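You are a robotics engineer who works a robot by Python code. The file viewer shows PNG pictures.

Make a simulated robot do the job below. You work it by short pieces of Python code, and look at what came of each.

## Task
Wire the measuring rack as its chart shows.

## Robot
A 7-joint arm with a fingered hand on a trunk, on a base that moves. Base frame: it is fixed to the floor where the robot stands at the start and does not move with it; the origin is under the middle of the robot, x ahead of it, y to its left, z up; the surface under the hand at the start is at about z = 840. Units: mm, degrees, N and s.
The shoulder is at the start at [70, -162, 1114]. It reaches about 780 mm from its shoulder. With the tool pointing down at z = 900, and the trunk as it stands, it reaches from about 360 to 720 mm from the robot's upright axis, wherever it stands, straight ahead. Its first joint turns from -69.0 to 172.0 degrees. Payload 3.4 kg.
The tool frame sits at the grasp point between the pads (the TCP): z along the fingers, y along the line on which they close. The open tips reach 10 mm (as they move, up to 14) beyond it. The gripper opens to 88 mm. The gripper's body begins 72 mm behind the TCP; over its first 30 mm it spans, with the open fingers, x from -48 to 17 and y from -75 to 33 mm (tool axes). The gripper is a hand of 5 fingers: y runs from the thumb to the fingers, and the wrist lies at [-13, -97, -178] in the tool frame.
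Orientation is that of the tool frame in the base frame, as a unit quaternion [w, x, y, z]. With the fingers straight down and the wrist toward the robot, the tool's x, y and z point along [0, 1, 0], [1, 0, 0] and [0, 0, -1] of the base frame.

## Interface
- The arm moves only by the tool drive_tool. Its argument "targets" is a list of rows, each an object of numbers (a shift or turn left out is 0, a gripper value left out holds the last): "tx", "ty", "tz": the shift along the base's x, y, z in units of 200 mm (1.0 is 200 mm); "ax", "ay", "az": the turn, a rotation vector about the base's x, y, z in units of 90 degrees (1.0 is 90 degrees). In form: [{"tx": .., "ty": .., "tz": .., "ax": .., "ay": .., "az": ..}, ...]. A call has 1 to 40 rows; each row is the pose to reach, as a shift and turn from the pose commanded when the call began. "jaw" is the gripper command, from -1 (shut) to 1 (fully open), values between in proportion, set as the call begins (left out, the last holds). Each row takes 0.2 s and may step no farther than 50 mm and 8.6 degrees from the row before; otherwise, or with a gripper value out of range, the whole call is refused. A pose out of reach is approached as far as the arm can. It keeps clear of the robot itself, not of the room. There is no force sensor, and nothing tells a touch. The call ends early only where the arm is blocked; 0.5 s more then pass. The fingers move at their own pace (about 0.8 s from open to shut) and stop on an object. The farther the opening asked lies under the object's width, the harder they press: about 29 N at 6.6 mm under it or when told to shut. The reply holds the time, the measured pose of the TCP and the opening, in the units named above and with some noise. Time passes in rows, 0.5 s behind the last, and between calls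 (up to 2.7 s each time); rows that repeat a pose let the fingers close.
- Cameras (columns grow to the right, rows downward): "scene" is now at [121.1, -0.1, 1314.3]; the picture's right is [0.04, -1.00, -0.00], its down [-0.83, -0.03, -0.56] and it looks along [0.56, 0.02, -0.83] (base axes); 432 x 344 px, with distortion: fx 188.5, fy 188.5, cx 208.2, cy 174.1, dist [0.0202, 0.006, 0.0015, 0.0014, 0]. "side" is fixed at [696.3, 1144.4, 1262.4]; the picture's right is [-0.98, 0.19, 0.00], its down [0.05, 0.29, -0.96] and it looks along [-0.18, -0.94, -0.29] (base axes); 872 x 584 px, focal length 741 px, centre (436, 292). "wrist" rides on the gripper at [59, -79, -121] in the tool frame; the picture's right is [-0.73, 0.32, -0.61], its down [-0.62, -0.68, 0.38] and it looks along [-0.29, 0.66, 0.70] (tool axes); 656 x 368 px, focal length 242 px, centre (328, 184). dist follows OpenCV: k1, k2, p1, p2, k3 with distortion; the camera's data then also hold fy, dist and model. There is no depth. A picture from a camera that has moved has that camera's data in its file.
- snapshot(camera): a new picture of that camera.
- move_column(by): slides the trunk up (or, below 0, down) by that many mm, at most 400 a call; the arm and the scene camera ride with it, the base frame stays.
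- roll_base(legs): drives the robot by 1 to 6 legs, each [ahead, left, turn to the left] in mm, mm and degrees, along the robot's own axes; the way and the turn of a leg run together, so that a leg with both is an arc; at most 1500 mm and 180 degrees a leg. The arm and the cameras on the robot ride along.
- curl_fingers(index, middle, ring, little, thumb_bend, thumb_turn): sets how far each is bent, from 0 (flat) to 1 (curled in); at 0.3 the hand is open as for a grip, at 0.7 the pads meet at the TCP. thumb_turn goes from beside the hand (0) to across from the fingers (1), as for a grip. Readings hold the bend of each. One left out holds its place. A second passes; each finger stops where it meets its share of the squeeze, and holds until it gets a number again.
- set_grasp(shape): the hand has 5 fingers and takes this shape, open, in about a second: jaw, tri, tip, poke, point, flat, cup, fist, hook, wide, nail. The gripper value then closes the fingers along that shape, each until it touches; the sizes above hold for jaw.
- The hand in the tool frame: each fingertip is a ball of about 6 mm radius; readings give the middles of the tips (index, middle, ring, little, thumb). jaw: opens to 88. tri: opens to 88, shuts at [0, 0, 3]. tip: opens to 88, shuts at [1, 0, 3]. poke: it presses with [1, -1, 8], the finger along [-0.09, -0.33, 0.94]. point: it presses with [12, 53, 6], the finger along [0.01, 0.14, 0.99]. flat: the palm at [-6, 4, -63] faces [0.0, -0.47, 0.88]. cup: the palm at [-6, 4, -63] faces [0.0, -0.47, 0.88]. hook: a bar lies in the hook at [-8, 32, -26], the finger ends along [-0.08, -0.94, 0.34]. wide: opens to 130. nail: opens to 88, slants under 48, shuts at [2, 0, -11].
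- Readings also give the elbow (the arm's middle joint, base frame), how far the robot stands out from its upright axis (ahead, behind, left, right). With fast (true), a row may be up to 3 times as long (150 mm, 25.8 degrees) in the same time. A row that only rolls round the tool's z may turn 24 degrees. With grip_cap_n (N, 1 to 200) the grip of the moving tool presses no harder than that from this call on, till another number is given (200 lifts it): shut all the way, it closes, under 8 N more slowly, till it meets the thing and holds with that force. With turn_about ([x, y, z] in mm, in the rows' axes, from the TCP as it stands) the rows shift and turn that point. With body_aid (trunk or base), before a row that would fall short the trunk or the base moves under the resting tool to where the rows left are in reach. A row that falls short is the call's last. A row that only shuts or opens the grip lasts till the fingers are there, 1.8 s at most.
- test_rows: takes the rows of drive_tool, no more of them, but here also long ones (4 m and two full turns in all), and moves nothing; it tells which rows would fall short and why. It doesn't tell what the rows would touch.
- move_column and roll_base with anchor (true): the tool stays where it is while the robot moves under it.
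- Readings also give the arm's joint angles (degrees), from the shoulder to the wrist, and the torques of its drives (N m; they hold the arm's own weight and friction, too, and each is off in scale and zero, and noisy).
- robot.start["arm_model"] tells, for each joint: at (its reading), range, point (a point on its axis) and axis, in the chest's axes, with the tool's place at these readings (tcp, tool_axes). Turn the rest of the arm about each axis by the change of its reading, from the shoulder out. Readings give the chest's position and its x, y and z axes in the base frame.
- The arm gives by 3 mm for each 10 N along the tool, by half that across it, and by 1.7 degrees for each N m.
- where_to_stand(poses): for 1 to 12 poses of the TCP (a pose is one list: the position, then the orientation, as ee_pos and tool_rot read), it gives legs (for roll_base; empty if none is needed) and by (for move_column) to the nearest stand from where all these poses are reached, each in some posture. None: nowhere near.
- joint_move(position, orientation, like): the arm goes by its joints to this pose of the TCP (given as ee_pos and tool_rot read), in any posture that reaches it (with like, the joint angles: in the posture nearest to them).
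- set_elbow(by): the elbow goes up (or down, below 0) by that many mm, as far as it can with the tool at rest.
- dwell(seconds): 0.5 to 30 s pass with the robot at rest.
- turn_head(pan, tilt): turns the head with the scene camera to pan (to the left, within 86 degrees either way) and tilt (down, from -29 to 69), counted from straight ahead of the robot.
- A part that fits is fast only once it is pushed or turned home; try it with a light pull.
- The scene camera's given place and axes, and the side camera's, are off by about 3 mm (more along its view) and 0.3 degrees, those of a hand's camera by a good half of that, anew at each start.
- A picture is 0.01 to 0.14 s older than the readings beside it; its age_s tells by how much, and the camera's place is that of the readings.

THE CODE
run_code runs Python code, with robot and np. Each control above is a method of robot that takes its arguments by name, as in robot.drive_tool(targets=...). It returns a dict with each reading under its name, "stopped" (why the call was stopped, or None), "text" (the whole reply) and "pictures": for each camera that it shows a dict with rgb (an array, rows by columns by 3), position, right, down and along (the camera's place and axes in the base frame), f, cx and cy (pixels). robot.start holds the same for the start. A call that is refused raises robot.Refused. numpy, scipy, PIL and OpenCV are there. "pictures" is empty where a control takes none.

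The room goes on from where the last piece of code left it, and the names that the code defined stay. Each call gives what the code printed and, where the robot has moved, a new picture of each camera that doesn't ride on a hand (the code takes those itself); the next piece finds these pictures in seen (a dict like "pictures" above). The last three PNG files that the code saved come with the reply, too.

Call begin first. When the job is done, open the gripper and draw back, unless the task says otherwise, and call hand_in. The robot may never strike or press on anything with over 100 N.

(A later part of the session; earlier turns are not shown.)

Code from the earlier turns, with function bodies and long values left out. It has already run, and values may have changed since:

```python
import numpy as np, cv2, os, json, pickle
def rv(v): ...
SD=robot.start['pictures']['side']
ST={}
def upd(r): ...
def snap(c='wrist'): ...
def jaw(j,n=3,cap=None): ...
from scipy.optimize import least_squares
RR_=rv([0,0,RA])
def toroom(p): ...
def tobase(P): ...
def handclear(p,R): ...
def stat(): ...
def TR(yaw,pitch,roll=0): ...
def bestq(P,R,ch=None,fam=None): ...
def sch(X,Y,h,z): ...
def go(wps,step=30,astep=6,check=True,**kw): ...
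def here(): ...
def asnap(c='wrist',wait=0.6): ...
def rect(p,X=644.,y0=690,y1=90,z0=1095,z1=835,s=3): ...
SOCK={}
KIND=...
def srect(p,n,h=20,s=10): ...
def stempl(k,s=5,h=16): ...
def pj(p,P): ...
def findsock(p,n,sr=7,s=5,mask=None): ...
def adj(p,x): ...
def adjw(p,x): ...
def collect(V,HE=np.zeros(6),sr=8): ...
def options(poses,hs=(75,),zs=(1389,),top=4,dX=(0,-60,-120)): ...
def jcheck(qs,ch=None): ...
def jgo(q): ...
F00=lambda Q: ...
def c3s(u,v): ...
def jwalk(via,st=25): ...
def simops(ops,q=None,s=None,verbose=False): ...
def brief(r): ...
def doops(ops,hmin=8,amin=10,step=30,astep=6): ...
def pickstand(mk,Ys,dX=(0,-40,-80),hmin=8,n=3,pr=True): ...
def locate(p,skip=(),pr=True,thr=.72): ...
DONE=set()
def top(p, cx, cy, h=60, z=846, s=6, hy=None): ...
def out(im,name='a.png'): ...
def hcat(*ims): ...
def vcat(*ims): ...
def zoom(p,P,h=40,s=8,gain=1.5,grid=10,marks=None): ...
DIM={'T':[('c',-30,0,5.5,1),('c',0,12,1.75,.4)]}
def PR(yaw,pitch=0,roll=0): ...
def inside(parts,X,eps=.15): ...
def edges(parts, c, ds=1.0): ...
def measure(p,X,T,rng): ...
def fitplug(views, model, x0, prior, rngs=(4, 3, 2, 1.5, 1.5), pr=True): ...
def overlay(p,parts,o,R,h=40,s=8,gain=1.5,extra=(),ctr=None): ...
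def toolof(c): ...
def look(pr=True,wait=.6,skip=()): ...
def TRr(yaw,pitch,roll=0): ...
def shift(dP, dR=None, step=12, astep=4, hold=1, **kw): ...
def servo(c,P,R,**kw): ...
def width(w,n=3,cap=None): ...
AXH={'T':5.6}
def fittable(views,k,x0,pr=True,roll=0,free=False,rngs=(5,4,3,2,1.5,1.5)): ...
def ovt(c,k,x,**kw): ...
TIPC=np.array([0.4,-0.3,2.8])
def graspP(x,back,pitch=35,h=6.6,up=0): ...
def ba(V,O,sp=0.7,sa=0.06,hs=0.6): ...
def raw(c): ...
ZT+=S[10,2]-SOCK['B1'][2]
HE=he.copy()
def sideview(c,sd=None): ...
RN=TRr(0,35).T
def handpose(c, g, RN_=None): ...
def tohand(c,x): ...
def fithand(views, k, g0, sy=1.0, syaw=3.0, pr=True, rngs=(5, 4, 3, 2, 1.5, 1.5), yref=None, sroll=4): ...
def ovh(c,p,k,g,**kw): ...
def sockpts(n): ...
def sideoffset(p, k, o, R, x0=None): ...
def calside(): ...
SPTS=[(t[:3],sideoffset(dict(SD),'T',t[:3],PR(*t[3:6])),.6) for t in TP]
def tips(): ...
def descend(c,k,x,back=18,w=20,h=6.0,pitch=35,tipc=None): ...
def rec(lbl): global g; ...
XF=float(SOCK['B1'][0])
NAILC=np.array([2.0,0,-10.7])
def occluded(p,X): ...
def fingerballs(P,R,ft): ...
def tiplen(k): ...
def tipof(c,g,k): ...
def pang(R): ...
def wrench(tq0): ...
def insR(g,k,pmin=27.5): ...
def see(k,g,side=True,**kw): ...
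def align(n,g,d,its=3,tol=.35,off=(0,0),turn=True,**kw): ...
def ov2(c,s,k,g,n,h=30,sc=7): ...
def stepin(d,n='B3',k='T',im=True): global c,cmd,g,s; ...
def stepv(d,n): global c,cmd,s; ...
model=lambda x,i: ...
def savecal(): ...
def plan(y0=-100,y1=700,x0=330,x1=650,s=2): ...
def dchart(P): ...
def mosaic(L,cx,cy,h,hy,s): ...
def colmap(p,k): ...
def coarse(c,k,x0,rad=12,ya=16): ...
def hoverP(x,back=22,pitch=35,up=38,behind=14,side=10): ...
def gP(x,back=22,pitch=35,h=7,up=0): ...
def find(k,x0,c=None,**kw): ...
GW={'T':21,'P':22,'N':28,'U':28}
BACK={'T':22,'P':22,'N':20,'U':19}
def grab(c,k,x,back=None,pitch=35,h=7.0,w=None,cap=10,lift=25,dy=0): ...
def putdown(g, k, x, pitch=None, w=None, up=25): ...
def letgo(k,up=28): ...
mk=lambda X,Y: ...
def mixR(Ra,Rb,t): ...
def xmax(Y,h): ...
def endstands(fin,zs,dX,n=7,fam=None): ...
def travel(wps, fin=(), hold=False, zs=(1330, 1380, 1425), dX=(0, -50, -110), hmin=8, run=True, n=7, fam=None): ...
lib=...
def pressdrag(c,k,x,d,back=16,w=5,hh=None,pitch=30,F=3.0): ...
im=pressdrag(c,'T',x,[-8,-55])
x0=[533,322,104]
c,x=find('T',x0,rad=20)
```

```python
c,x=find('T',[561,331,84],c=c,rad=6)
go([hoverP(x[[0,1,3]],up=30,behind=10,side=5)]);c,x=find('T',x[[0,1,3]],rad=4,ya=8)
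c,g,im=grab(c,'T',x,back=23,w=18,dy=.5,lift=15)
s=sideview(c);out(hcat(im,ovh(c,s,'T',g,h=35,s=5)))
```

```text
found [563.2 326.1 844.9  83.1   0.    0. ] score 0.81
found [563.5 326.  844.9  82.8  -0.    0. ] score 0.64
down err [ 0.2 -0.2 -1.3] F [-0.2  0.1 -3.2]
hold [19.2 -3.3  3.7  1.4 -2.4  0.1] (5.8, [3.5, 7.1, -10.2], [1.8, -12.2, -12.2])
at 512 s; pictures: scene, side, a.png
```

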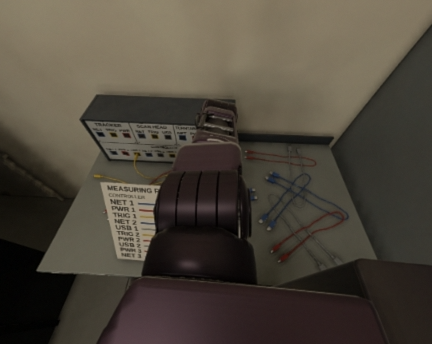

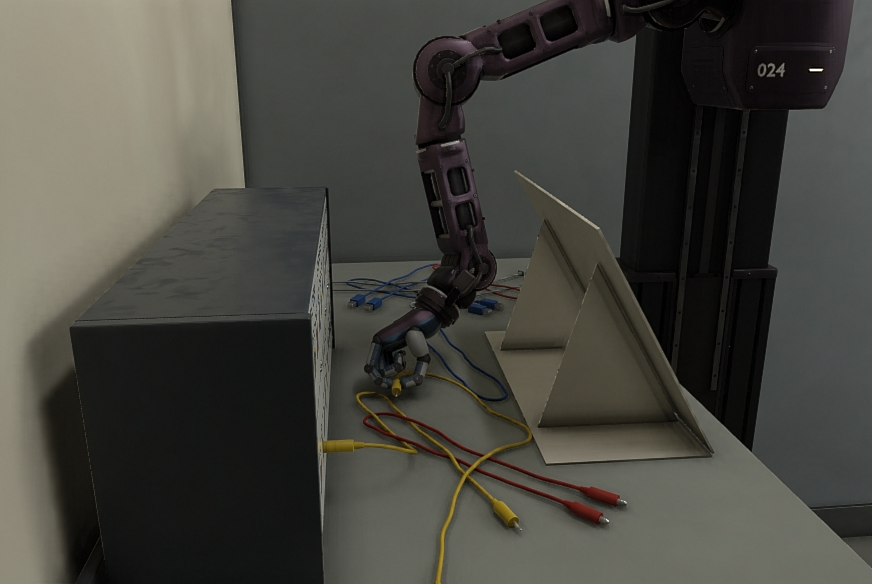

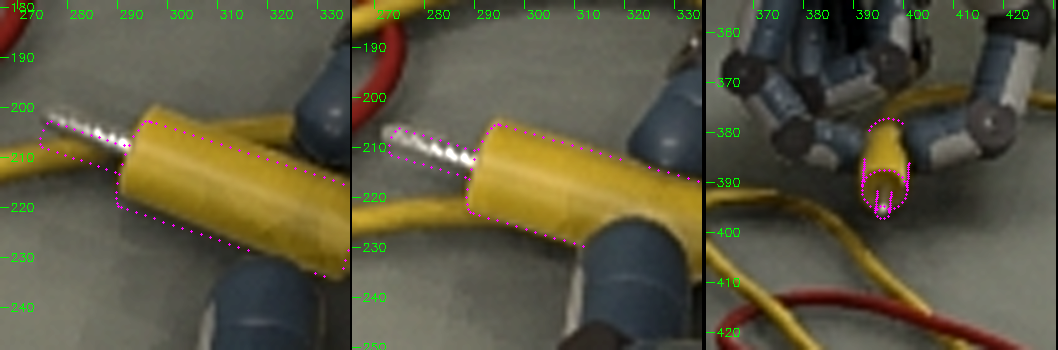

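```python
lib=r'''
LASTDX=np.zeros(6)
def locate(p,skip=(),pr=True,thr=.75):
    global LASTDX
    c=adj(p,HE);gap=XF-toroom(c['position'])[0];near=gap<60 and 60<toroom(c['position'])[1]<800
    x0=LASTDX.copy() if near else np.zeros(6);x=x0.copy();O=[]
    if not(near and gap<30):
      for sr in((3,2.5) if near else (6,3)):
        O=[];cc=adjw(c,x)
        for n in SOCK:
            if n in skip or n in DONE: continue
            d=SOCK[n]-toroom(c['position'])
            if d[0]<.13*np.linalg.norm(d): continue
            f=findsock(cc,n,int(np.ceil(sr)))
            if f and f[1]>thr: O.append((SOCK[n],f[0],n))
        if not O: break
        PP=np.array([o[0] for o in O]);UV=np.array([o[1] for o in O])
        s=least_squares(lambda x:np.r_[((pj(adjw(c,x),PP)[0]-UV)/.2).ravel(),(x-x0)/np.array([.8 if near else 1.2]*3+[.06]*3)],x,loss='soft_l1');x=s.x
    if np.abs(x[:3]).max()>3: x=x0;O=[]
    c=adjw(c,x);c['dx']=x;c['n']=len(O);LASTDX=x.copy()
    if pr: print('loc',[o[2] for o in O],x.round(2))
    return c
def fithand(views,k,g0,sy=1.0,syaw=3.,pr=True,rngs=(5,4,3,2,1.5,1.5),yref=None,sroll=4,sp=3.,spit=8.,gap=None):
    g0=np.array(g0,float)
    model=lambda g,i:(DIM[k],*handpose(views[i][0],g),dict(views[i][1]))
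    y0=g0[1] if yref is None else yref
    g=fitplug([v[1] for v in views],model,g0,lambda g:[(g[1]-y0)/sy,(g[3]-g0[3])/syaw,(g[5]-g0[5])/(sroll if k in'NU' else .01),(g[0]-g0[0])/sp,(g[2]-g0[2])/sp,(g[4]-g0[4])/spit],pr=pr,rngs=rngs)
    if pr: print('hold',g.round(1),'sd',fitplug.sd.round(1))
    return g
def insP(n,g,d):
    k=KIND[n];R=insR(g,k);t=g[:3]+RN@PR(*g[3:6])[:,0]*tiplen(k);return SOCK[n]+[-d,0,0]-R@t,RR_@R
def bring(n,g,up=0,d=22,**kw):
    P,R=insP(n,g,d);travel([(P+[-8,0,up],R)]+([(P,R)] if up else []),[insP(n,g,-tiplen(KIND[n])-3)],hold=True,**kw)
def gripoff(c,g,n):
    o,R=handpose(c,g);t=((c['P']+c['R']@NAILC)-o)@R[:,0];return (o+R[:,0]*t-SOCK[n])[1:]
def push(n,c,g,Fmax=15,nmax=26,cap=16,side=True,off=(0,0),log=True,tq=None):
    global INS
    k=KIND[n];tq0=np.array(ST['joint torques']) if tq is None else tq;L=tiplen(k);F=wrench(tq0);hard=False;hist=[];res='steps';ims=[];s=None
    for it in range(nmax):
        tip=tipof(c,g,k)-SOCK[n];e=gripoff(c,g,n)-np.array(off);gap=XF-toroom(c['position'])[0]
        hist.append('%.1f/%.0fN/e%.1f,%.1f'%(tip[0],F[0],e[0],e[1]))
        if F[0]>Fmax: res='force';break
        if tip[0]>L-.8 and F[0]>9: res='home';break
        if gap<14.5 and SOCK[n][2]<950: res='camera';break
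        if tip[0]<1.0:
            if F[0]>3.5: res='miss';break
            d=np.r_[1.4,np.clip(-.6*(tip[1:]-np.array(off)),-.8,.8)]
        else:
            lat=np.clip(-.65*e,-1.4,1.4)*(1 if tip[0]<L-4 else .3);big=np.linalg.norm(e)>1.6 and tip[0]<L-4
            d=np.r_[(0 if F[0]>4 else .9) if big else 1.6,lat]
            if F[0]>6.5 and not big and not hard: jaw(-1,2,cap=cap);hard=True
        shift(d,step=2);g1=g.copy();c,s,g=see(k,g,side=side,sp=1.0,spit=3,sy=.8,syaw=2,sroll=1.5);F=wrench(tq0)
        if np.linalg.norm(g[:3]-g1[:3])>4: g=g1
    INS=dict(tq0=tq0,n=n)
    if log: print(' '.join(hist))
    print('push:',res,'F',F.round(1),'ang',pang(handpose(c,g)[1]).round(1),'g',g.round(1),'gap',round(gap,1))
    return c,s or sideview(c),g,res
def seatview(n,c=None,h=22,sc=6):
    c=c or look(pr=False,wait=.5);s=sideview(c)
    return vcat(zoom(c,SOCK[n]-[8,0,0],h,sc,gain=2),zoom(s,SOCK[n]-[12,0,0],h,sc,gain=2))
def finish(n,extra=1.5,pull=3.0):
    k=KIND[n];tq0=INS['tq0'];ims=[]
    if extra: shift([extra,0,0],step=2)
    f1=wrench(tq0)[0];ims.append(seatview(n))
    shift([-max(2,f1/2.2),0,0],step=2)
    for i in range(6):
        f=wrench(tq0)[0]
        if f<-pull: break
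        shift([-1.2,0,0])
    ims.append(seatview(n));print('pressed',round(f1,1),'pulled',round(f,1),'after',i)
    shift([min(2.5,-f/2),0,0]);width(GW[k]+2,5);shift([-3,0,22],step=5);ims.append(seatview(n));DONE.add(n)
    return hcat(*ims)
def seated(n,c=None):
    k=KIND[n];c=c or look(pr=False);s=sideview(c)
    vs=[c,s];model=lambda x,i:(DIM[k][:1],SOCK[n]+x[:3],PR(x[3],x[4],x[5]),dict(vs[i]))
    x=fitplug(vs,model,np.zeros(6),lambda x:x/np.array([3,.15,.15,.3,.3,.3]),pr=False);print(n,'seated',x.round(1))
    return hcat(*[overlay(p,DIM[k][:1],SOCK[n],PR(0),h=36,s=5,gain=2,ctr=SOCK[n]-[18,0,0]) for p in vs])
'''
open('lib23.py','w').write(lib); exec(lib)
shift([0,0,30],step=8)
bring('B6',g);stat()
c,s,g=see('T',g,rngs=(5,4,3,2,1.5));print(g.round(1))
c,s,g=align('B6',g,9,its=2);c,s,g=align('B6',g,2.5,its=4,turn=False)
out(ov2(c,s,'T',g,'B6',sc=8))
```

```text
travel C [  25.  405.   89. 1354.] mm 10 26 arm 26 74 hand 44 ex 0 q [ -16.   82.  -71.   82.   50.  -53. -130.]
t 524.8 P [585.4 366.9 888.6] ypr [-1.6 37.5  0.1] q [ -18.   82.  -70.   93.   45.  -59. -120.] elb [ 488.  458. 1286.] w 5.7 stand [  27.  402.   89. 1355.] clr ('chart', 58.7)
[19.7 -1.9  4.   0.9  2.6  0.1]
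B6 tip [-9.1  0.4  0.6] ang [0.6 0.5 0.5] g [19.9 -2.1  4.   1.5  4.8  0.1] loc 6 cam gap 51.8
B6 tip [-2.7  0.3  0.1] ang [ 0.5 -0.1  0.5] g [19.9 -2.3  3.7  1.4  4.3  0.1] loc 6 cam gap 45.1
at 530 s; pictures: scene, side, a.png
```

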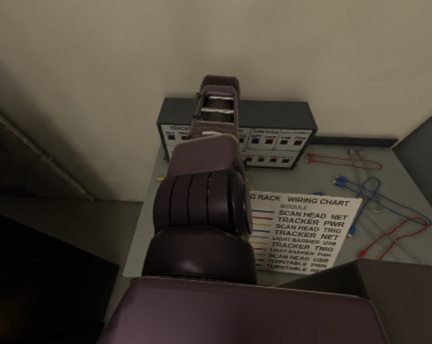

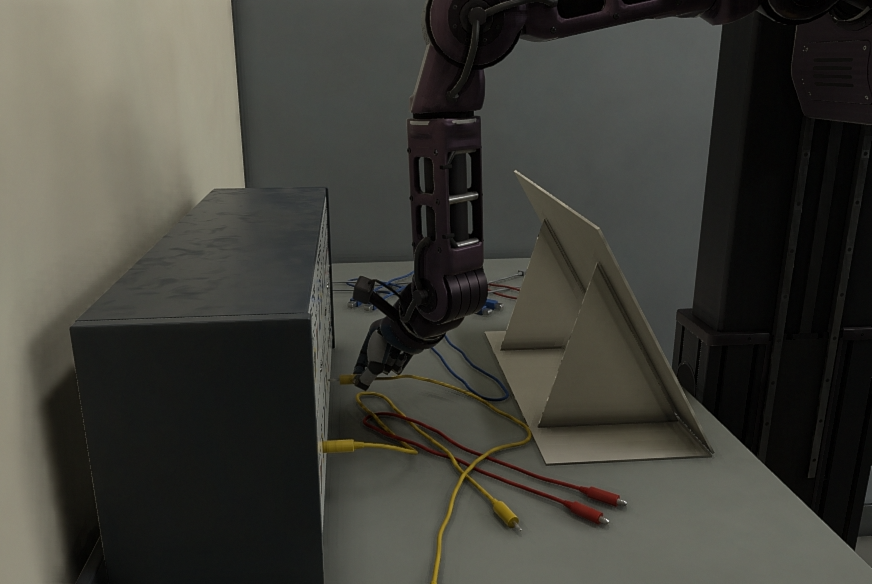

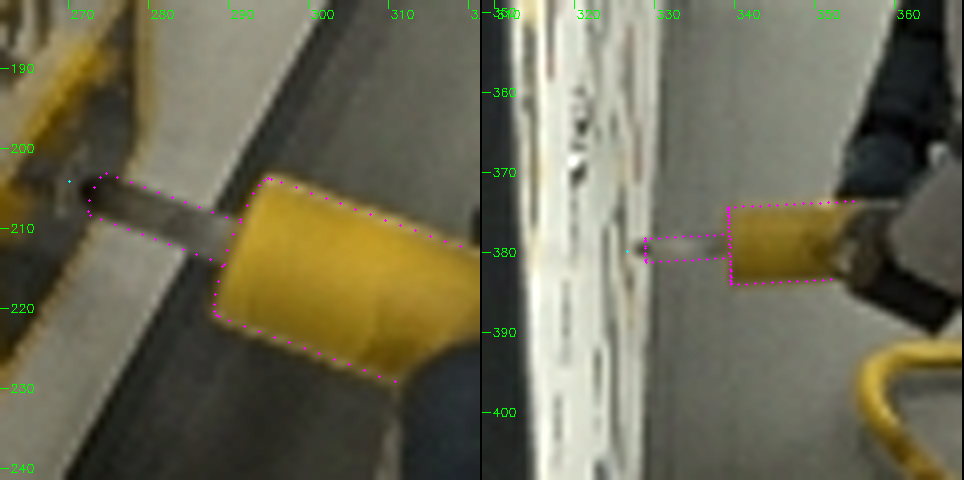

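```python
c,s,g,res=push('B6',c,g)
out(hcat(ov2(c,s,'T',g,'B6',sc=6),seatview('B6',c)))
```

```text
-2.7/0N/e-0.1,0.2 -1.5/-1N/e-0.9,-0.9 -0.8/-0N/e-0.9,-0.8 1.5/2N/e-0.2,-0.0 0.8/3N/e0.3,0.1 1.7/4N/e-1.3,-1.5 4.1/3N/e-2.3,-1.7 4.7/4N/e-1.1,-0.6 4.9/4N/e-1.0,-0.9 5.1/7N/e-0.6,-0.5 6.2/9N/e0.7,0.4 6.7/10N/e3.4,1.5 5.4/6N/e3.5,1.9 5.2/6N/e4.6,2.0 5.2/5N/e4.2,1.5 5.6/6N/e4.5,1.9 5.2/6N/e3.3,1.2 6.9/7N/e0.6,0.0 6.9/9N/e0.3,-0.2 7.5/11N/e-1.8,-1.3 7.6/11N/e-1.9,-1.6 6.8/8N/e-1.6,-1.0 6.7/10N/e-1.1,-0.6 7.4/11N/e1.7,0.7 7.4/12N/e1.6,0.9 7.4/10N/e1.7,0.8
push: steps F [10.1 -5.7 -3.2] ang [-4.1 -4.3  0.3] g [14.2 -2.5 -0.4 -3.2  0.1  0.1] gap 28.3
at 559 s; pictures: scene, side, a.png
```

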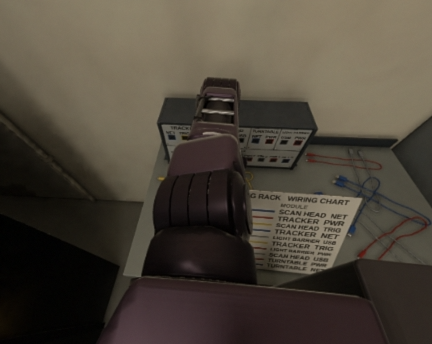

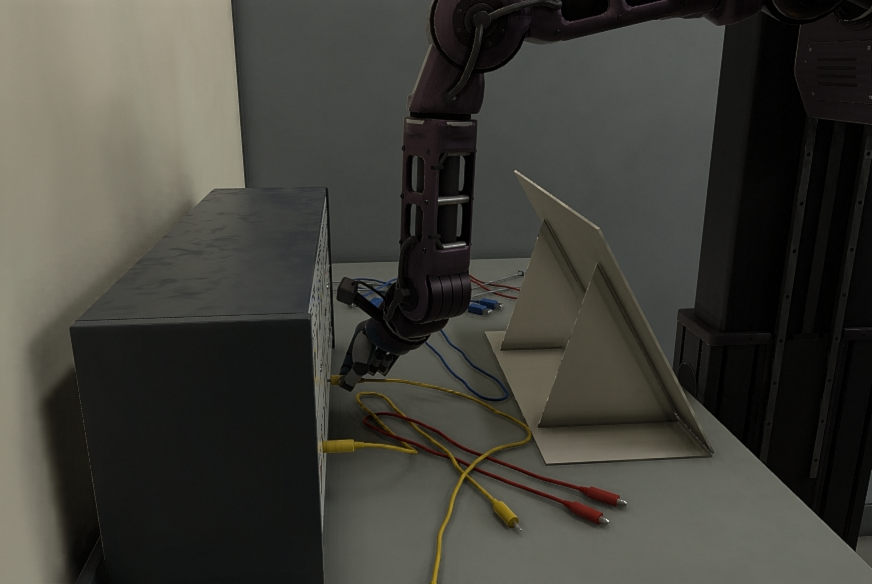

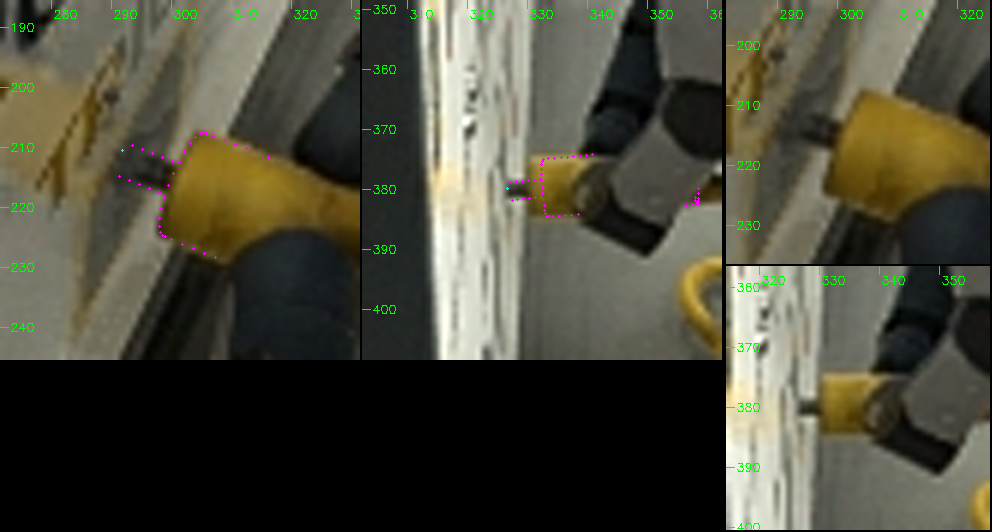

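```python
tq0=INS['tq0'];print(c['dx'],c['n'])
for i in range(9):
    F=wrench(tq0);lat=np.clip(-.35*F[1:],-1.2,1.2)*(np.abs(F[1:])>1)
    if F[0]>14.5: break
    shift(np.r_[1.2 if np.linalg.norm(F[1:])<3 else 0,lat],step=2);upd(robot.dwell(seconds=.5));print(wrench(tq0).round(1),here()[0].round(1))
out(seatview('B6',sc=8))
```

```text
[-0.73  0.35  2.06  0.19  0.01 -0.02] 0
[10.5 -3.7 -2.8] [629.4 366.9 890.9]
[10.2 -1.6 -0.8] [629.4 367.2 891.2]
[ 8.9 -0.9  0.1] [630.9 366.8 891.5]
[12.1 -2.3 -1.1] [630.7 367.8 891.8]
[12.  -0.8 -0.2] [631.1 368.1 892. ]
[ 8.5 -0.9  0.3] [634.2 367.1 891.9]
[ 9.9 -1.1 -1.7] [636.5 366.7 892. ]
[12.5 -1.2 -0.7] [636.6 366.8 892.4]
[12.4 -0.5 -0.1] [637.3 366.8 892.1]
at 569 s; pictures: scene, side, a.png
```

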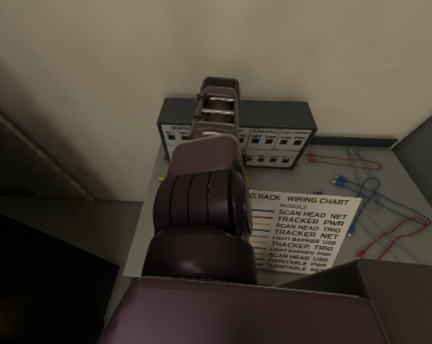

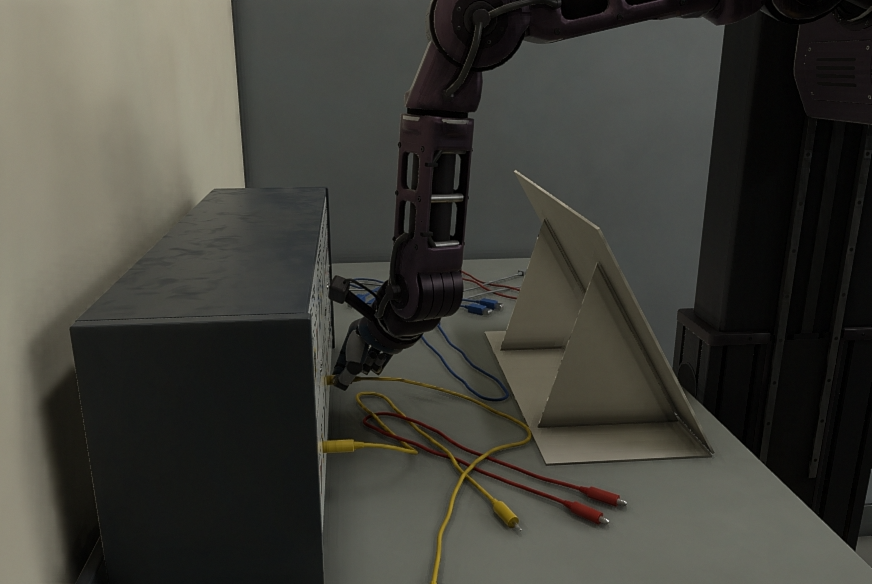

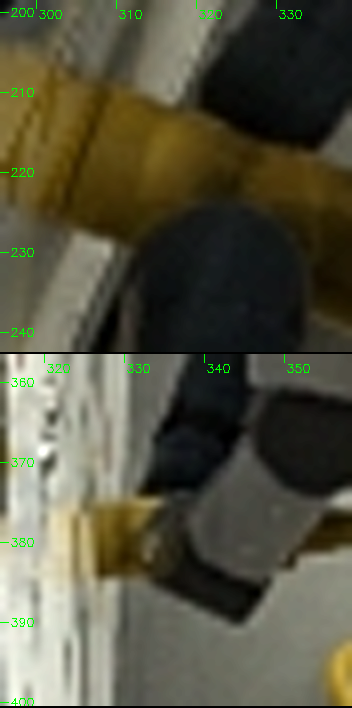

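```python
im=finish('B6',extra=0)
doops([('go',([600,370,950],TR(0,30)),([580,320,940],TR(30,30)))]);LASTDX[:]=0
c=look();out(hcat(im,seated('B6',c)))
SPTS.append((SOCK['B6']+[.2,0,0],sideoffset(snap('side'),'T',SOCK['B6']+[.2,0,0],PR(0)),.4));SDX=calside();savecal()
```

```text
pressed 12.5 pulled -4.4 after 4
loc ['T6', 'T7', 'T8', 'T9', 'T10', 'B5', 'B7', 'B8'] [-0.88  0.62  0.4  -0.15 -0.01 -0.07]
B6 seated [ 0.1  0.1  0.1 -0.1  1.7 -0. ]
side [-0.74  1.95 -2.03 -0.1   0.17  0.  ] res [[0.2, -0.1], [-0.1, -0.1], [0.0, 0.1], [-0.1, 0.1], [0.1, -0.1]]
at 580 s; pictures: scene, side, a.png
```

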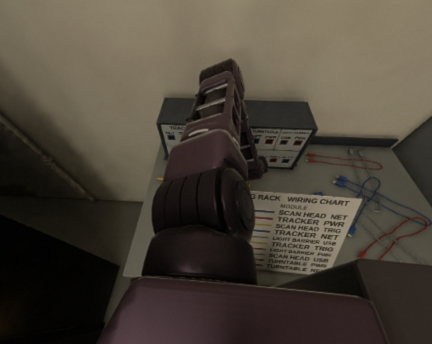

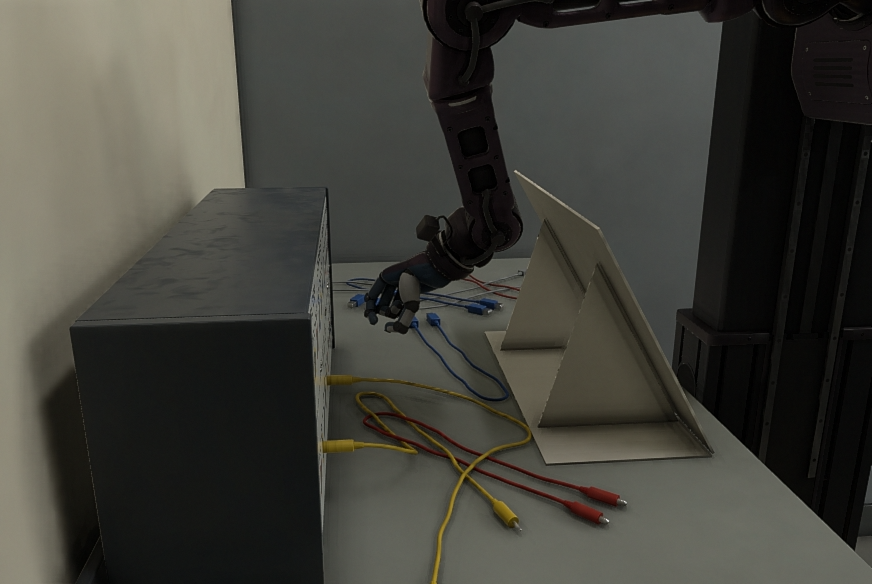

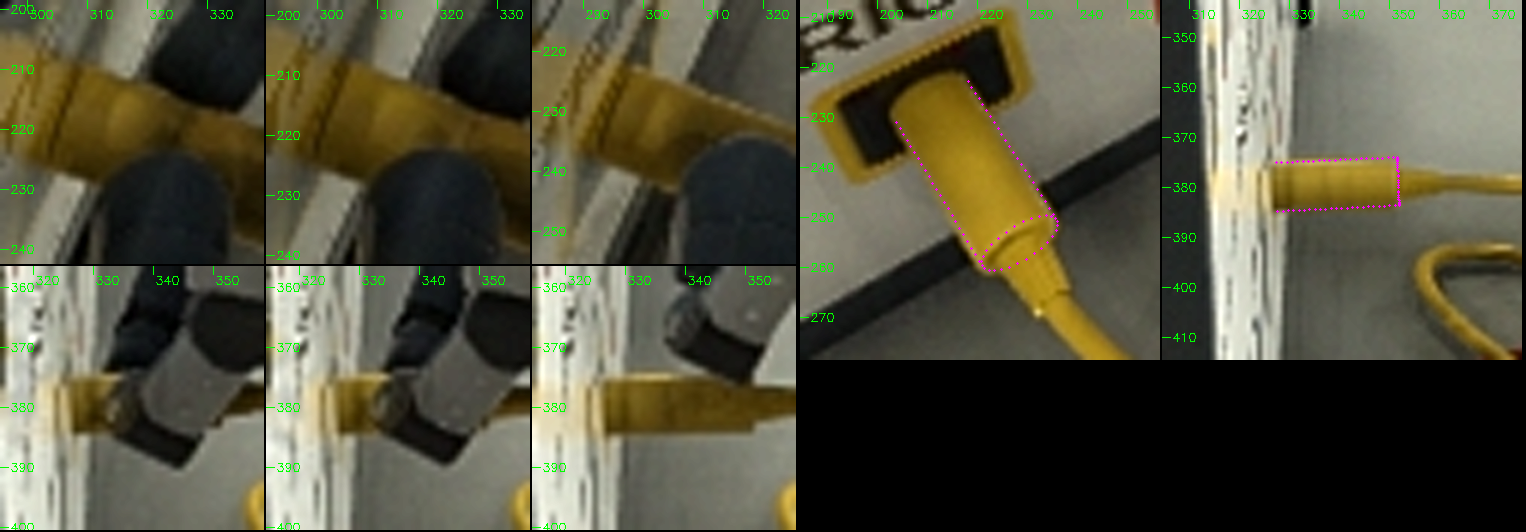

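```python
lib=r'''
FROZEN=False
_loc0=locate if getattr(locate,'__doc__',None)!='fz' else _loc0
def locate(p,skip=(),pr=True,thr=.75):
    'fz'
    if FROZEN:
        c=adjw(adj(p,HE),LASTDX);c['dx']=LASTDX.copy();c['n']=0;return c
    return _loc0(p,skip,pr,thr)
def push(n,c,g,Fmax=13.5,nmax=30,cap=16,side=True,tq=None,level=True):
    global INS,FROZEN
    k=KIND[n];tq0=np.array(ST['joint torques']) if tq is None else tq;L=tiplen(k);F=wrench(tq0);hard=False;hist=[];res='steps';s=None;over=0
    FROZEN=True;INS=dict(tq0=tq0,n=n);todo=None
    try:
      for it in range(nmax):
        tip=tipof(c,g,k)-SOCK[n];gap=XF-toroom(c['position'])[0];fx=(c['P']+c['R']@NAILC)[0]-XF
        hist.append('%.1f(%.0f,%.0f,%.0f)'%(tip[0],*F))
        over=over+1 if F[0]>Fmax and np.linalg.norm(F[1:])<3 else 0
        if over>=2 or F[0]>Fmax+5: res='force';break
        if tip[0]>L-.7 and F[0]>9: res='home';break
        if fx>-9.5: res='fingers';break
        if gap<14.5 and SOCK[n][2]<950: res='camera';break
        if tip[0]<.8 and todo is None:
            if F[0]>4: res='miss';break
            d=np.r_[1.3,np.clip(-.6*tip[1:],-.7,.7)*(F[0]<1.5)];e0=gripoff(c,g,n)-tip[1:]
        else:
            if todo is None: todo=-e0 if level and it else np.zeros(2)
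            ff=np.clip(todo,-1.3,1.3);todo=todo-ff;big=np.linalg.norm(todo)>.3
            lat=ff+np.clip(-.3*F[1:],-1,1)*(np.abs(F[1:])>1.2)*(not big)
            d=np.r_[(0 if F[0]>3.5 else .8) if big else (1.5 if np.linalg.norm(F[1:])<3 else .2),lat]
            if F[0]>5 and tip[0]>2.5 and not hard: jaw(-1,2,cap=cap);hard=True
            if F[0]>8 and tip[0]<3: res='jam';break
        shift(d,step=2);g1=g.copy();c,s,g=see(k,g,side=side,sp=1.0,spit=3,sy=.8,syaw=2,sroll=1.5);F=wrench(tq0)
        if np.linalg.norm(g[:3]-g1[:3])>4: g=g1
    finally: FROZEN=False
    print(' '.join(hist))
    print('push:',res,'F',F.round(1),'ang',pang(handpose(c,g)[1]).round(1),'g',g.round(1),'gap',round(gap,1),'fingers',round(fx,1))
    return c,s or sideview(c),g,res
def checkseat(n,dy=-45):
    Y=SOCK[n][1];z=SOCK[n][2]
    doops([('go',([600,Y,z+50],TR(0,30)),([575,Y+dy,z+42],TR(28,30)))]);LASTDX[:]=0;return seated(n)
'''
open('lib24.py','w').write(lib); exec(lib)
for nm,x_ in [('blueC out',[481,-5,-83]),('blueC moved',[450,-10,-70]),('greyB',[213,-217,210]),('greyB2',[240,-275,213]),('greyA',[790,-201,-5]),('redA',[742,20,87]),('redB',[273,-46,127]),('blueB',[385,-17,138]),('blueA',[583,-66,58])]:
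    P,R=gP(x_,20);L=endstands([(P,R)],(1230,1280,1330,1380,1425),(0,-50,-110,-170),n=1)
    print(nm,handclear(tobase(P),R),L and (np.round(L[0]),bestq(P,R,sch(L[0][1],L[0][2],90,L[0][3]),fam=F00)))
```

```text
blueC out {'chart': 31.3, 'rack': 67.8, 'table': -3.7, 'back': 236.3, 'right': 447.7} (array([  19.,   25.,  190., 1330.]), (20.8, array([ -45.01,   65.49,  -43.51,   54.4 ,  130.19,  -58.8 , -150.55])))
blueC moved {'chart': 10.4, 'rack': 102.4, 'table': -3.7, 'back': 278.0, 'right': 434.7} (array([  30.,   25.,  149., 1330.]), (36.2, array([ -22.58,   75.73,  -76.12,   78.06,  122.77,  -40.68, -135.77])))
greyB {'chart': 212.4, 'rack': 402.9, 'table': -3.7, 'back': 439.1, 'right': 137.0} (array([  15.,  -25.,  -99., 1425.]), (19.6, array([ -46.39,   32.47,  -14.73,   43.97,  144.06,  -62.98, -127.41])))
greyB2 {'chart': 267.3, 'rack': 424.4, 'table': -3.7, 'back': 412.2, 'right': 83.1} (array([  14.,   25., -121., 1425.]), (18.2, array([ -47.83,   30.04,  -16.83,   42.49,  143.99,  -62.32, -133.07])))
greyA {'chart': 314.9, 'rack': 179.1, 'table': -3.7, 'back': 38.1, 'right': 201.4} (array([  17.,   25.,  -19., 1230.]), (21.8, array([ 137.34,  130.27, -125.2 ,   25.94,   17.58,  -49.85,  136.75])))
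redA {'chart': 260.0, 'rack': 81.9, 'table': -3.7, 'back': 31.4, 'right': 318.8} (array([  28.,   25.,  -61., 1280.]), (35.2, array([ -10.63,   70.83, -108.92,   37.23,  -59.77,  -45.6 ,  -73.54])))
redB {'chart': 106.6, 'rack': 347.4, 'table': -3.7, 'back': 460.8, 'right': 231.5} (array([  26.,  -85., -123., 1425.]), (32.4, array([ -33.41,   48.99,  -61.14,   63.42,  -88.47,  -59.29, -139.61])))
blueB {'chart': 71.7, 'rack': 225.8, 'table': -3.7, 'back': 340.7, 'right': 264.7} (array([  28.,  -25., -127., 1380.]), (34.7, array([ -30.43,   62.76,  -66.15,   67.2 ,  -95.06,  -57.83, -132.51])))
blueA {'chart': 167.1, 'rack': 186.2, 'table': -3.7, 'back': 207.6, 'right': 278.8} (array([  29.,   25.,   31., 1380.]), (32.5, array([ -32.79,   54.65,  -82.31,   58.43,  -28.64,  -59.32, -100.37])))
at 580 s; pictures: none, as the robot has not moved
```

```python
x0=[481,-5,-83]
doops([('go',([570,250,960],TR(0,30)))])
travel([([520,60,940],TR(-45,30)),hoverP(x0,20,up=45,behind=25,side=12)],[gP(x0,20)],zs=(1290,1330,1370));stat()
N1=look()
P,R=hoverP([500,-5,-83],20,up=35,behind=22,side=0);go([(P,TR(-70,25))]);N2=look()
out(hcat(top(N1,500,5,45,z=ZT+7,s=7,hy=50),top(N2,500,5,45,z=ZT+7,s=7,hy=50),zoom(N2,[500,0,846],55,5)))
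```

```text
travel A [  25.  155.   89. 1354.] mm 23 21 arm 52 38 hand 40 ex 30 q [ -22.   66.  -72.   50.  141.  -58. -151.]
t 587.1 P [464.8  35.1 882.2] ypr [-83.   35.2  -0.2] q [ -25.   79.  -72.   72.  142.  -50. -145.] elb [ 480.  195. 1273.] w 23.2 stand [  23.  157.   89. 1353.] clr ('rack', 53.5)
loc [] [0. 0. 0. 0. 0. 0.]
loc [] [0. 0. 0. 0. 0. 0.]
at 589 s; pictures: scene, side, a.png
```

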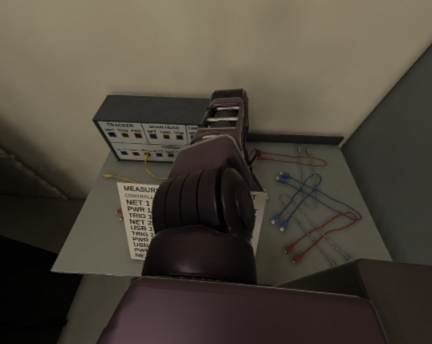

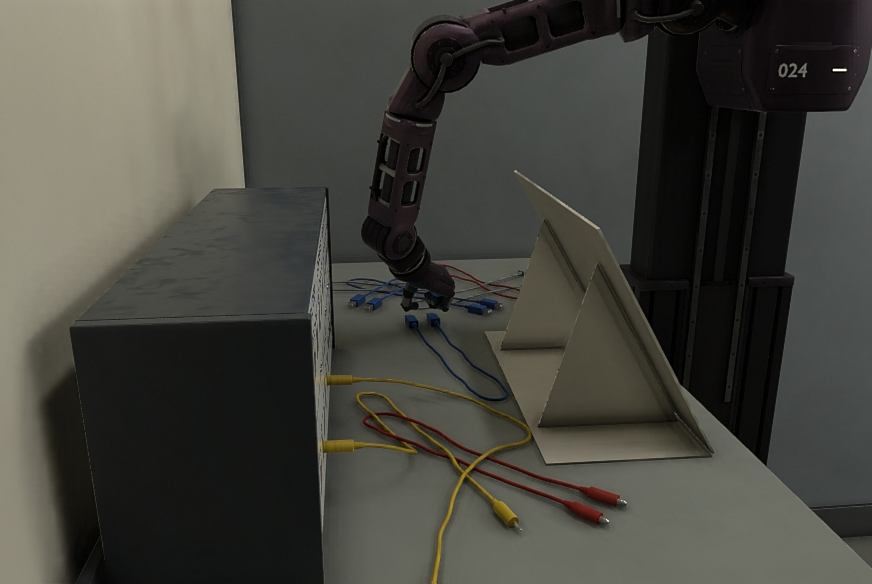

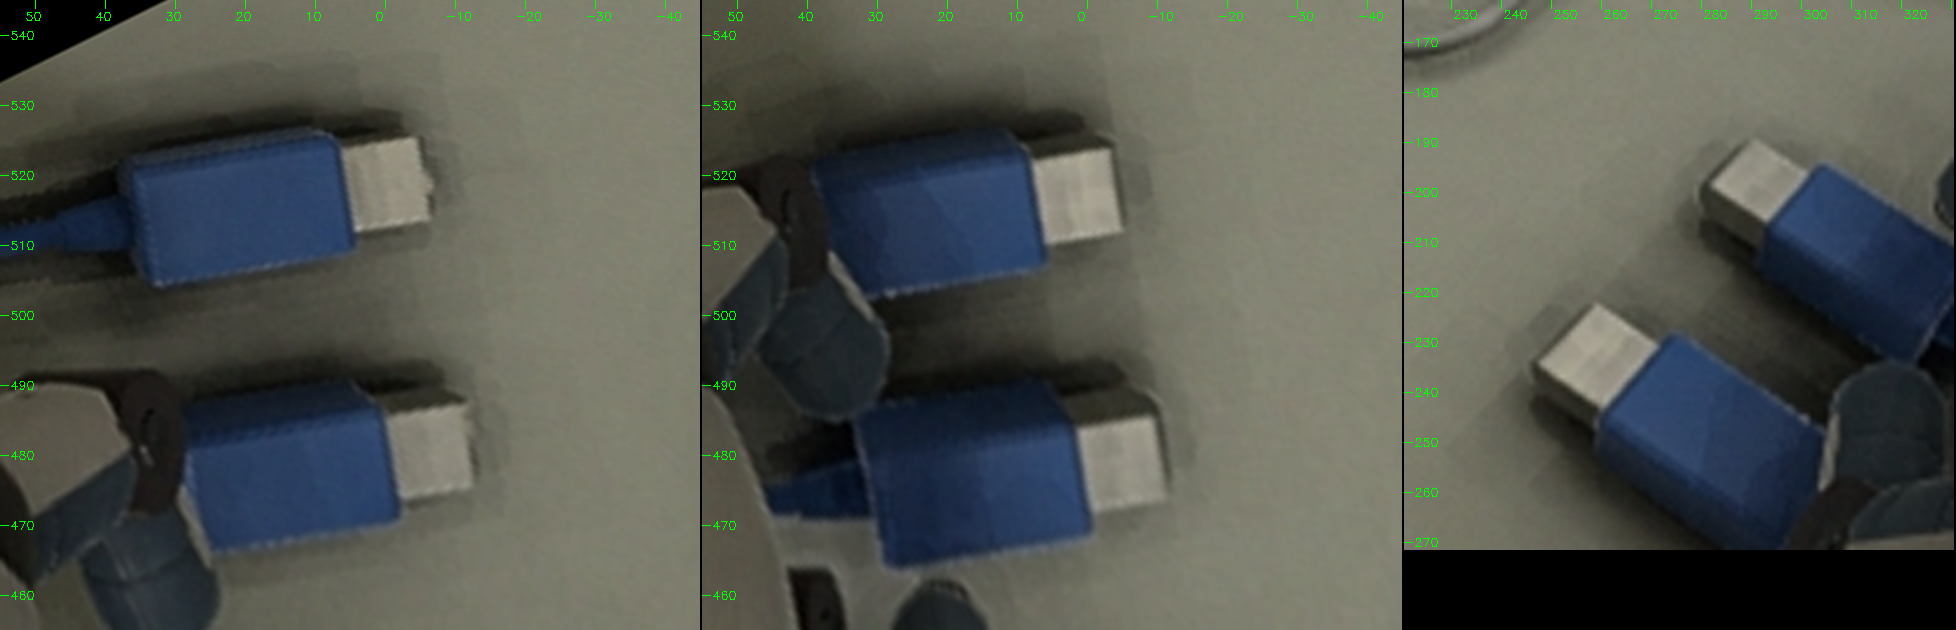

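```python
sd=adj(SD,SDX);views=[N1,N2,N1,N2,sd,sd]
def model(x,i):
    parts=[('b',-x[0],0,x[1],x[2],1),('b',0,x[3],x[4],x[5],1)];j=[0,0,1,1,0,1][i];o=np.r_[x[6+3*j:8+3*j],ZT+x[2]]
    p=dict(views[i]) if i>3 else adjw(views[i],np.r_[x[12+3*(i%2):15+3*(i%2)],0,0,0]);return parts,o,PR(x[8+3*j]),p
x=fitplug(views,model,[29,8.3,6.5,12,5.8,4,517.5,6,-82.5,480.5,0.5,-82.5,0,0,0,0,0,0],lambda x:x[12:]/.3,rngs=(3,2,1.5,1.5));print(x.round(2))
out(hcat(*[overlay(model(x,i)[3],*model(x,i)[:3],h=34 if i<4 else 17,s=7 if i<4 else 14,gain=1.8) for i in (0,1,3,4)]))
```

```text
fit n [147, 140, 119, 143, 140, 140] med 0.2
[ 29.     8.22   5.9   11.61   6.     3.78 516.8    5.05 -80.84 479.38  -1.13 -81.04  -1.34  -2.22  -0.39  -0.09  -3.44  -0.03]
at 589 s; pictures: a.png
```

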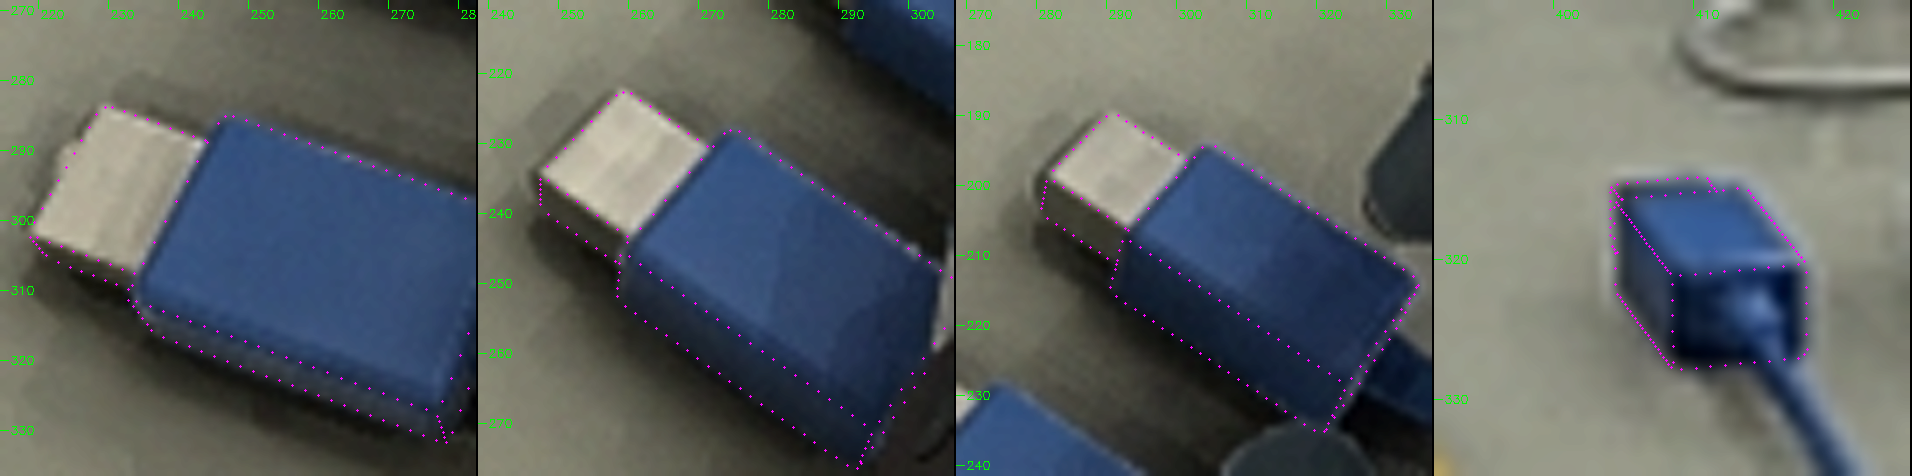

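```python
DIM['N']=[('b',-29.3,0,8.3,6.1,1),('b',0,11.7,5.9,3.9,1)];AXH['N']=6.2;GW['N']=26;BACK['N']=21
go([hoverP([480,0,-81],20,up=30,behind=10,side=5)])
c,x=find('N',[480,1,-81],rad=4,ya=8)
im=pressdrag(c,'N',x,[-20,-2],back=14)
width(26);x0=[460,-1,-83];go([hoverP(x0,20,up=35,behind=15,side=8)])
c,x=find('N',x0);out(hcat(im,top(c,485,5,50,z=ZT+7,s=5,hy=50)))
```

```text
found [479.8   0.4 845.5 -80.8   0.    0. ] score 0.7
press 3 [-0.   0.1 -5.4] [ 2.1  0.3 -0. ]
[-1.  -0.2 -7.2]
found [474.9   1.4 845.5 -76.4  -0.   -0. ] score 0.45
at 606 s; pictures: scene, side, a.png
```

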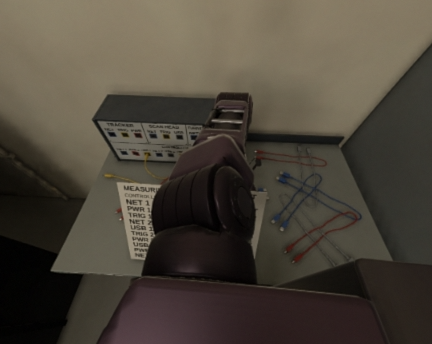

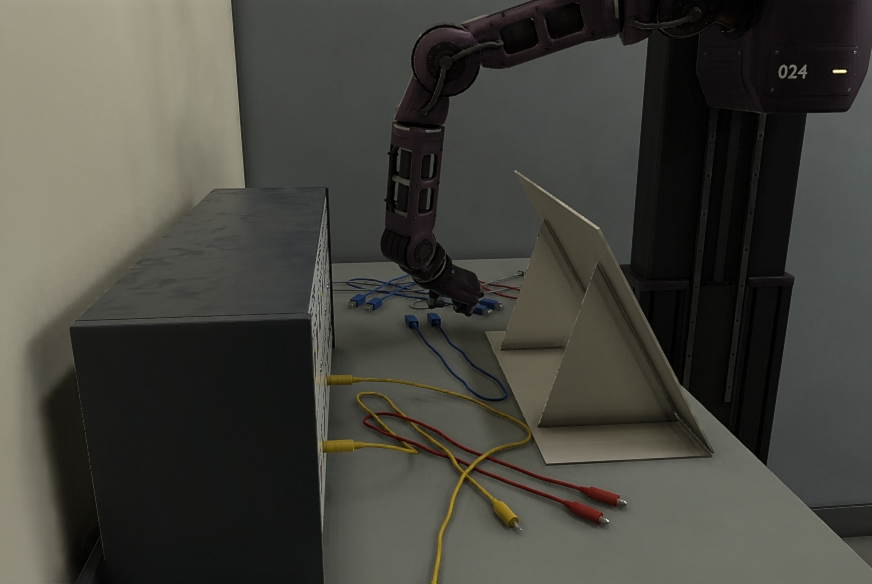

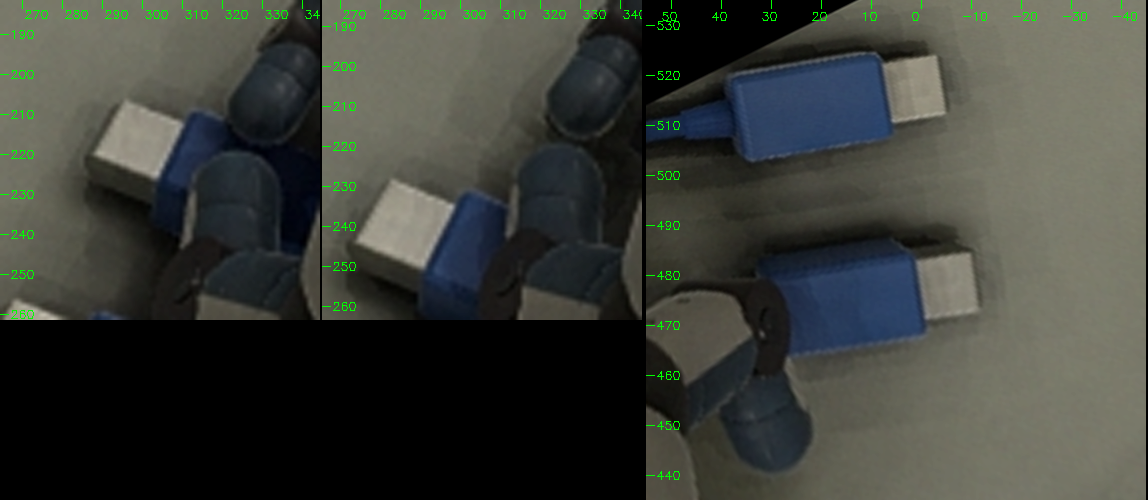

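```python
lib=r'''
def shape(sh,w):
    if ST['shape']!=sh: upd(robot.set_grasp(shape=sh))
    width(w,5,cap=200)
def tipgrab(c,k,x,back=16,w=None,h=8.3,pitch=25,cap=5,rev=False,dy=0):
    # the hand must be 30 mm over the table
    shape('tip',w or 2*DIM[k][0][3]+7);tc=TIPC+[0,dy,0]
    def gp(up):
        R=TRr(x[3]-(180 if rev else 0),pitch);g=x[:3]-PR(x[3])[:,0]*back;g[2]=ZT+h+up;return g-R@tc,R
    servo(c,*gp(20));c=look(pr=False,wait=.5);servo(c,*gp(3),step=6);c=look(pr=False,wait=.5);tq=np.array(ST['joint torques'])
    servo(c,*gp(0));c0=look(pr=False,wait=.5);print('tip down err',(gp(0)[0]-c0['P']).round(1),'F',wrench(tq).round(1))
    jaw(-1,6,cap=cap);print(tips());return c0
def tipshift(c,k,x,d,dyaw=0,up=1.5,**kw):
    c0=tipgrab(c,k,x,**kw);shift([0,0,up]);shift([d[0],d[1],0],rv([0,0,dyaw]),step=6,astep=4);shift([0,0,-up]);c1=look(pr=False)
    width(2*DIM[k][0][3]+7,5);shift([0,0,32],step=8)
    return hcat(zoom(c0,x[:3],40,4),zoom(c1,x[:3]+[d[0],d[1],0],40,4))
'''
open('lib25.py','w').write(lib); exec(lib)
c,x=find('N',[477,1,-82],c=c,rad=4,ya=8)
im=tipshift(c,'N',x,[-22,-4],dyaw=10)
x0=[457,-3,-74];go([hoverP(x0,20,up=42,behind=15,side=8)]);shape('nail',26)
c,x=find('N',x0);out(hcat(im,top(c,485,5,50,z=ZT+7,s=5,hy=50),ovt(c,'N',x,s=6)))
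```

```text
found [477.8   2.2 845.5 -81.2   0.   -0. ] score 0.92
tip down err [-2.1  0.2 -0.3] F [ 0.1  0.1 -0.5]
(10.3, [1.0, 12.0, 3.5], [-0.2, -14.0, 2.9])
found [462.5  -7.4 845.5 -72.9   0.    0. ] score 0.81
at 625 s; pictures: scene, side, a.png
```

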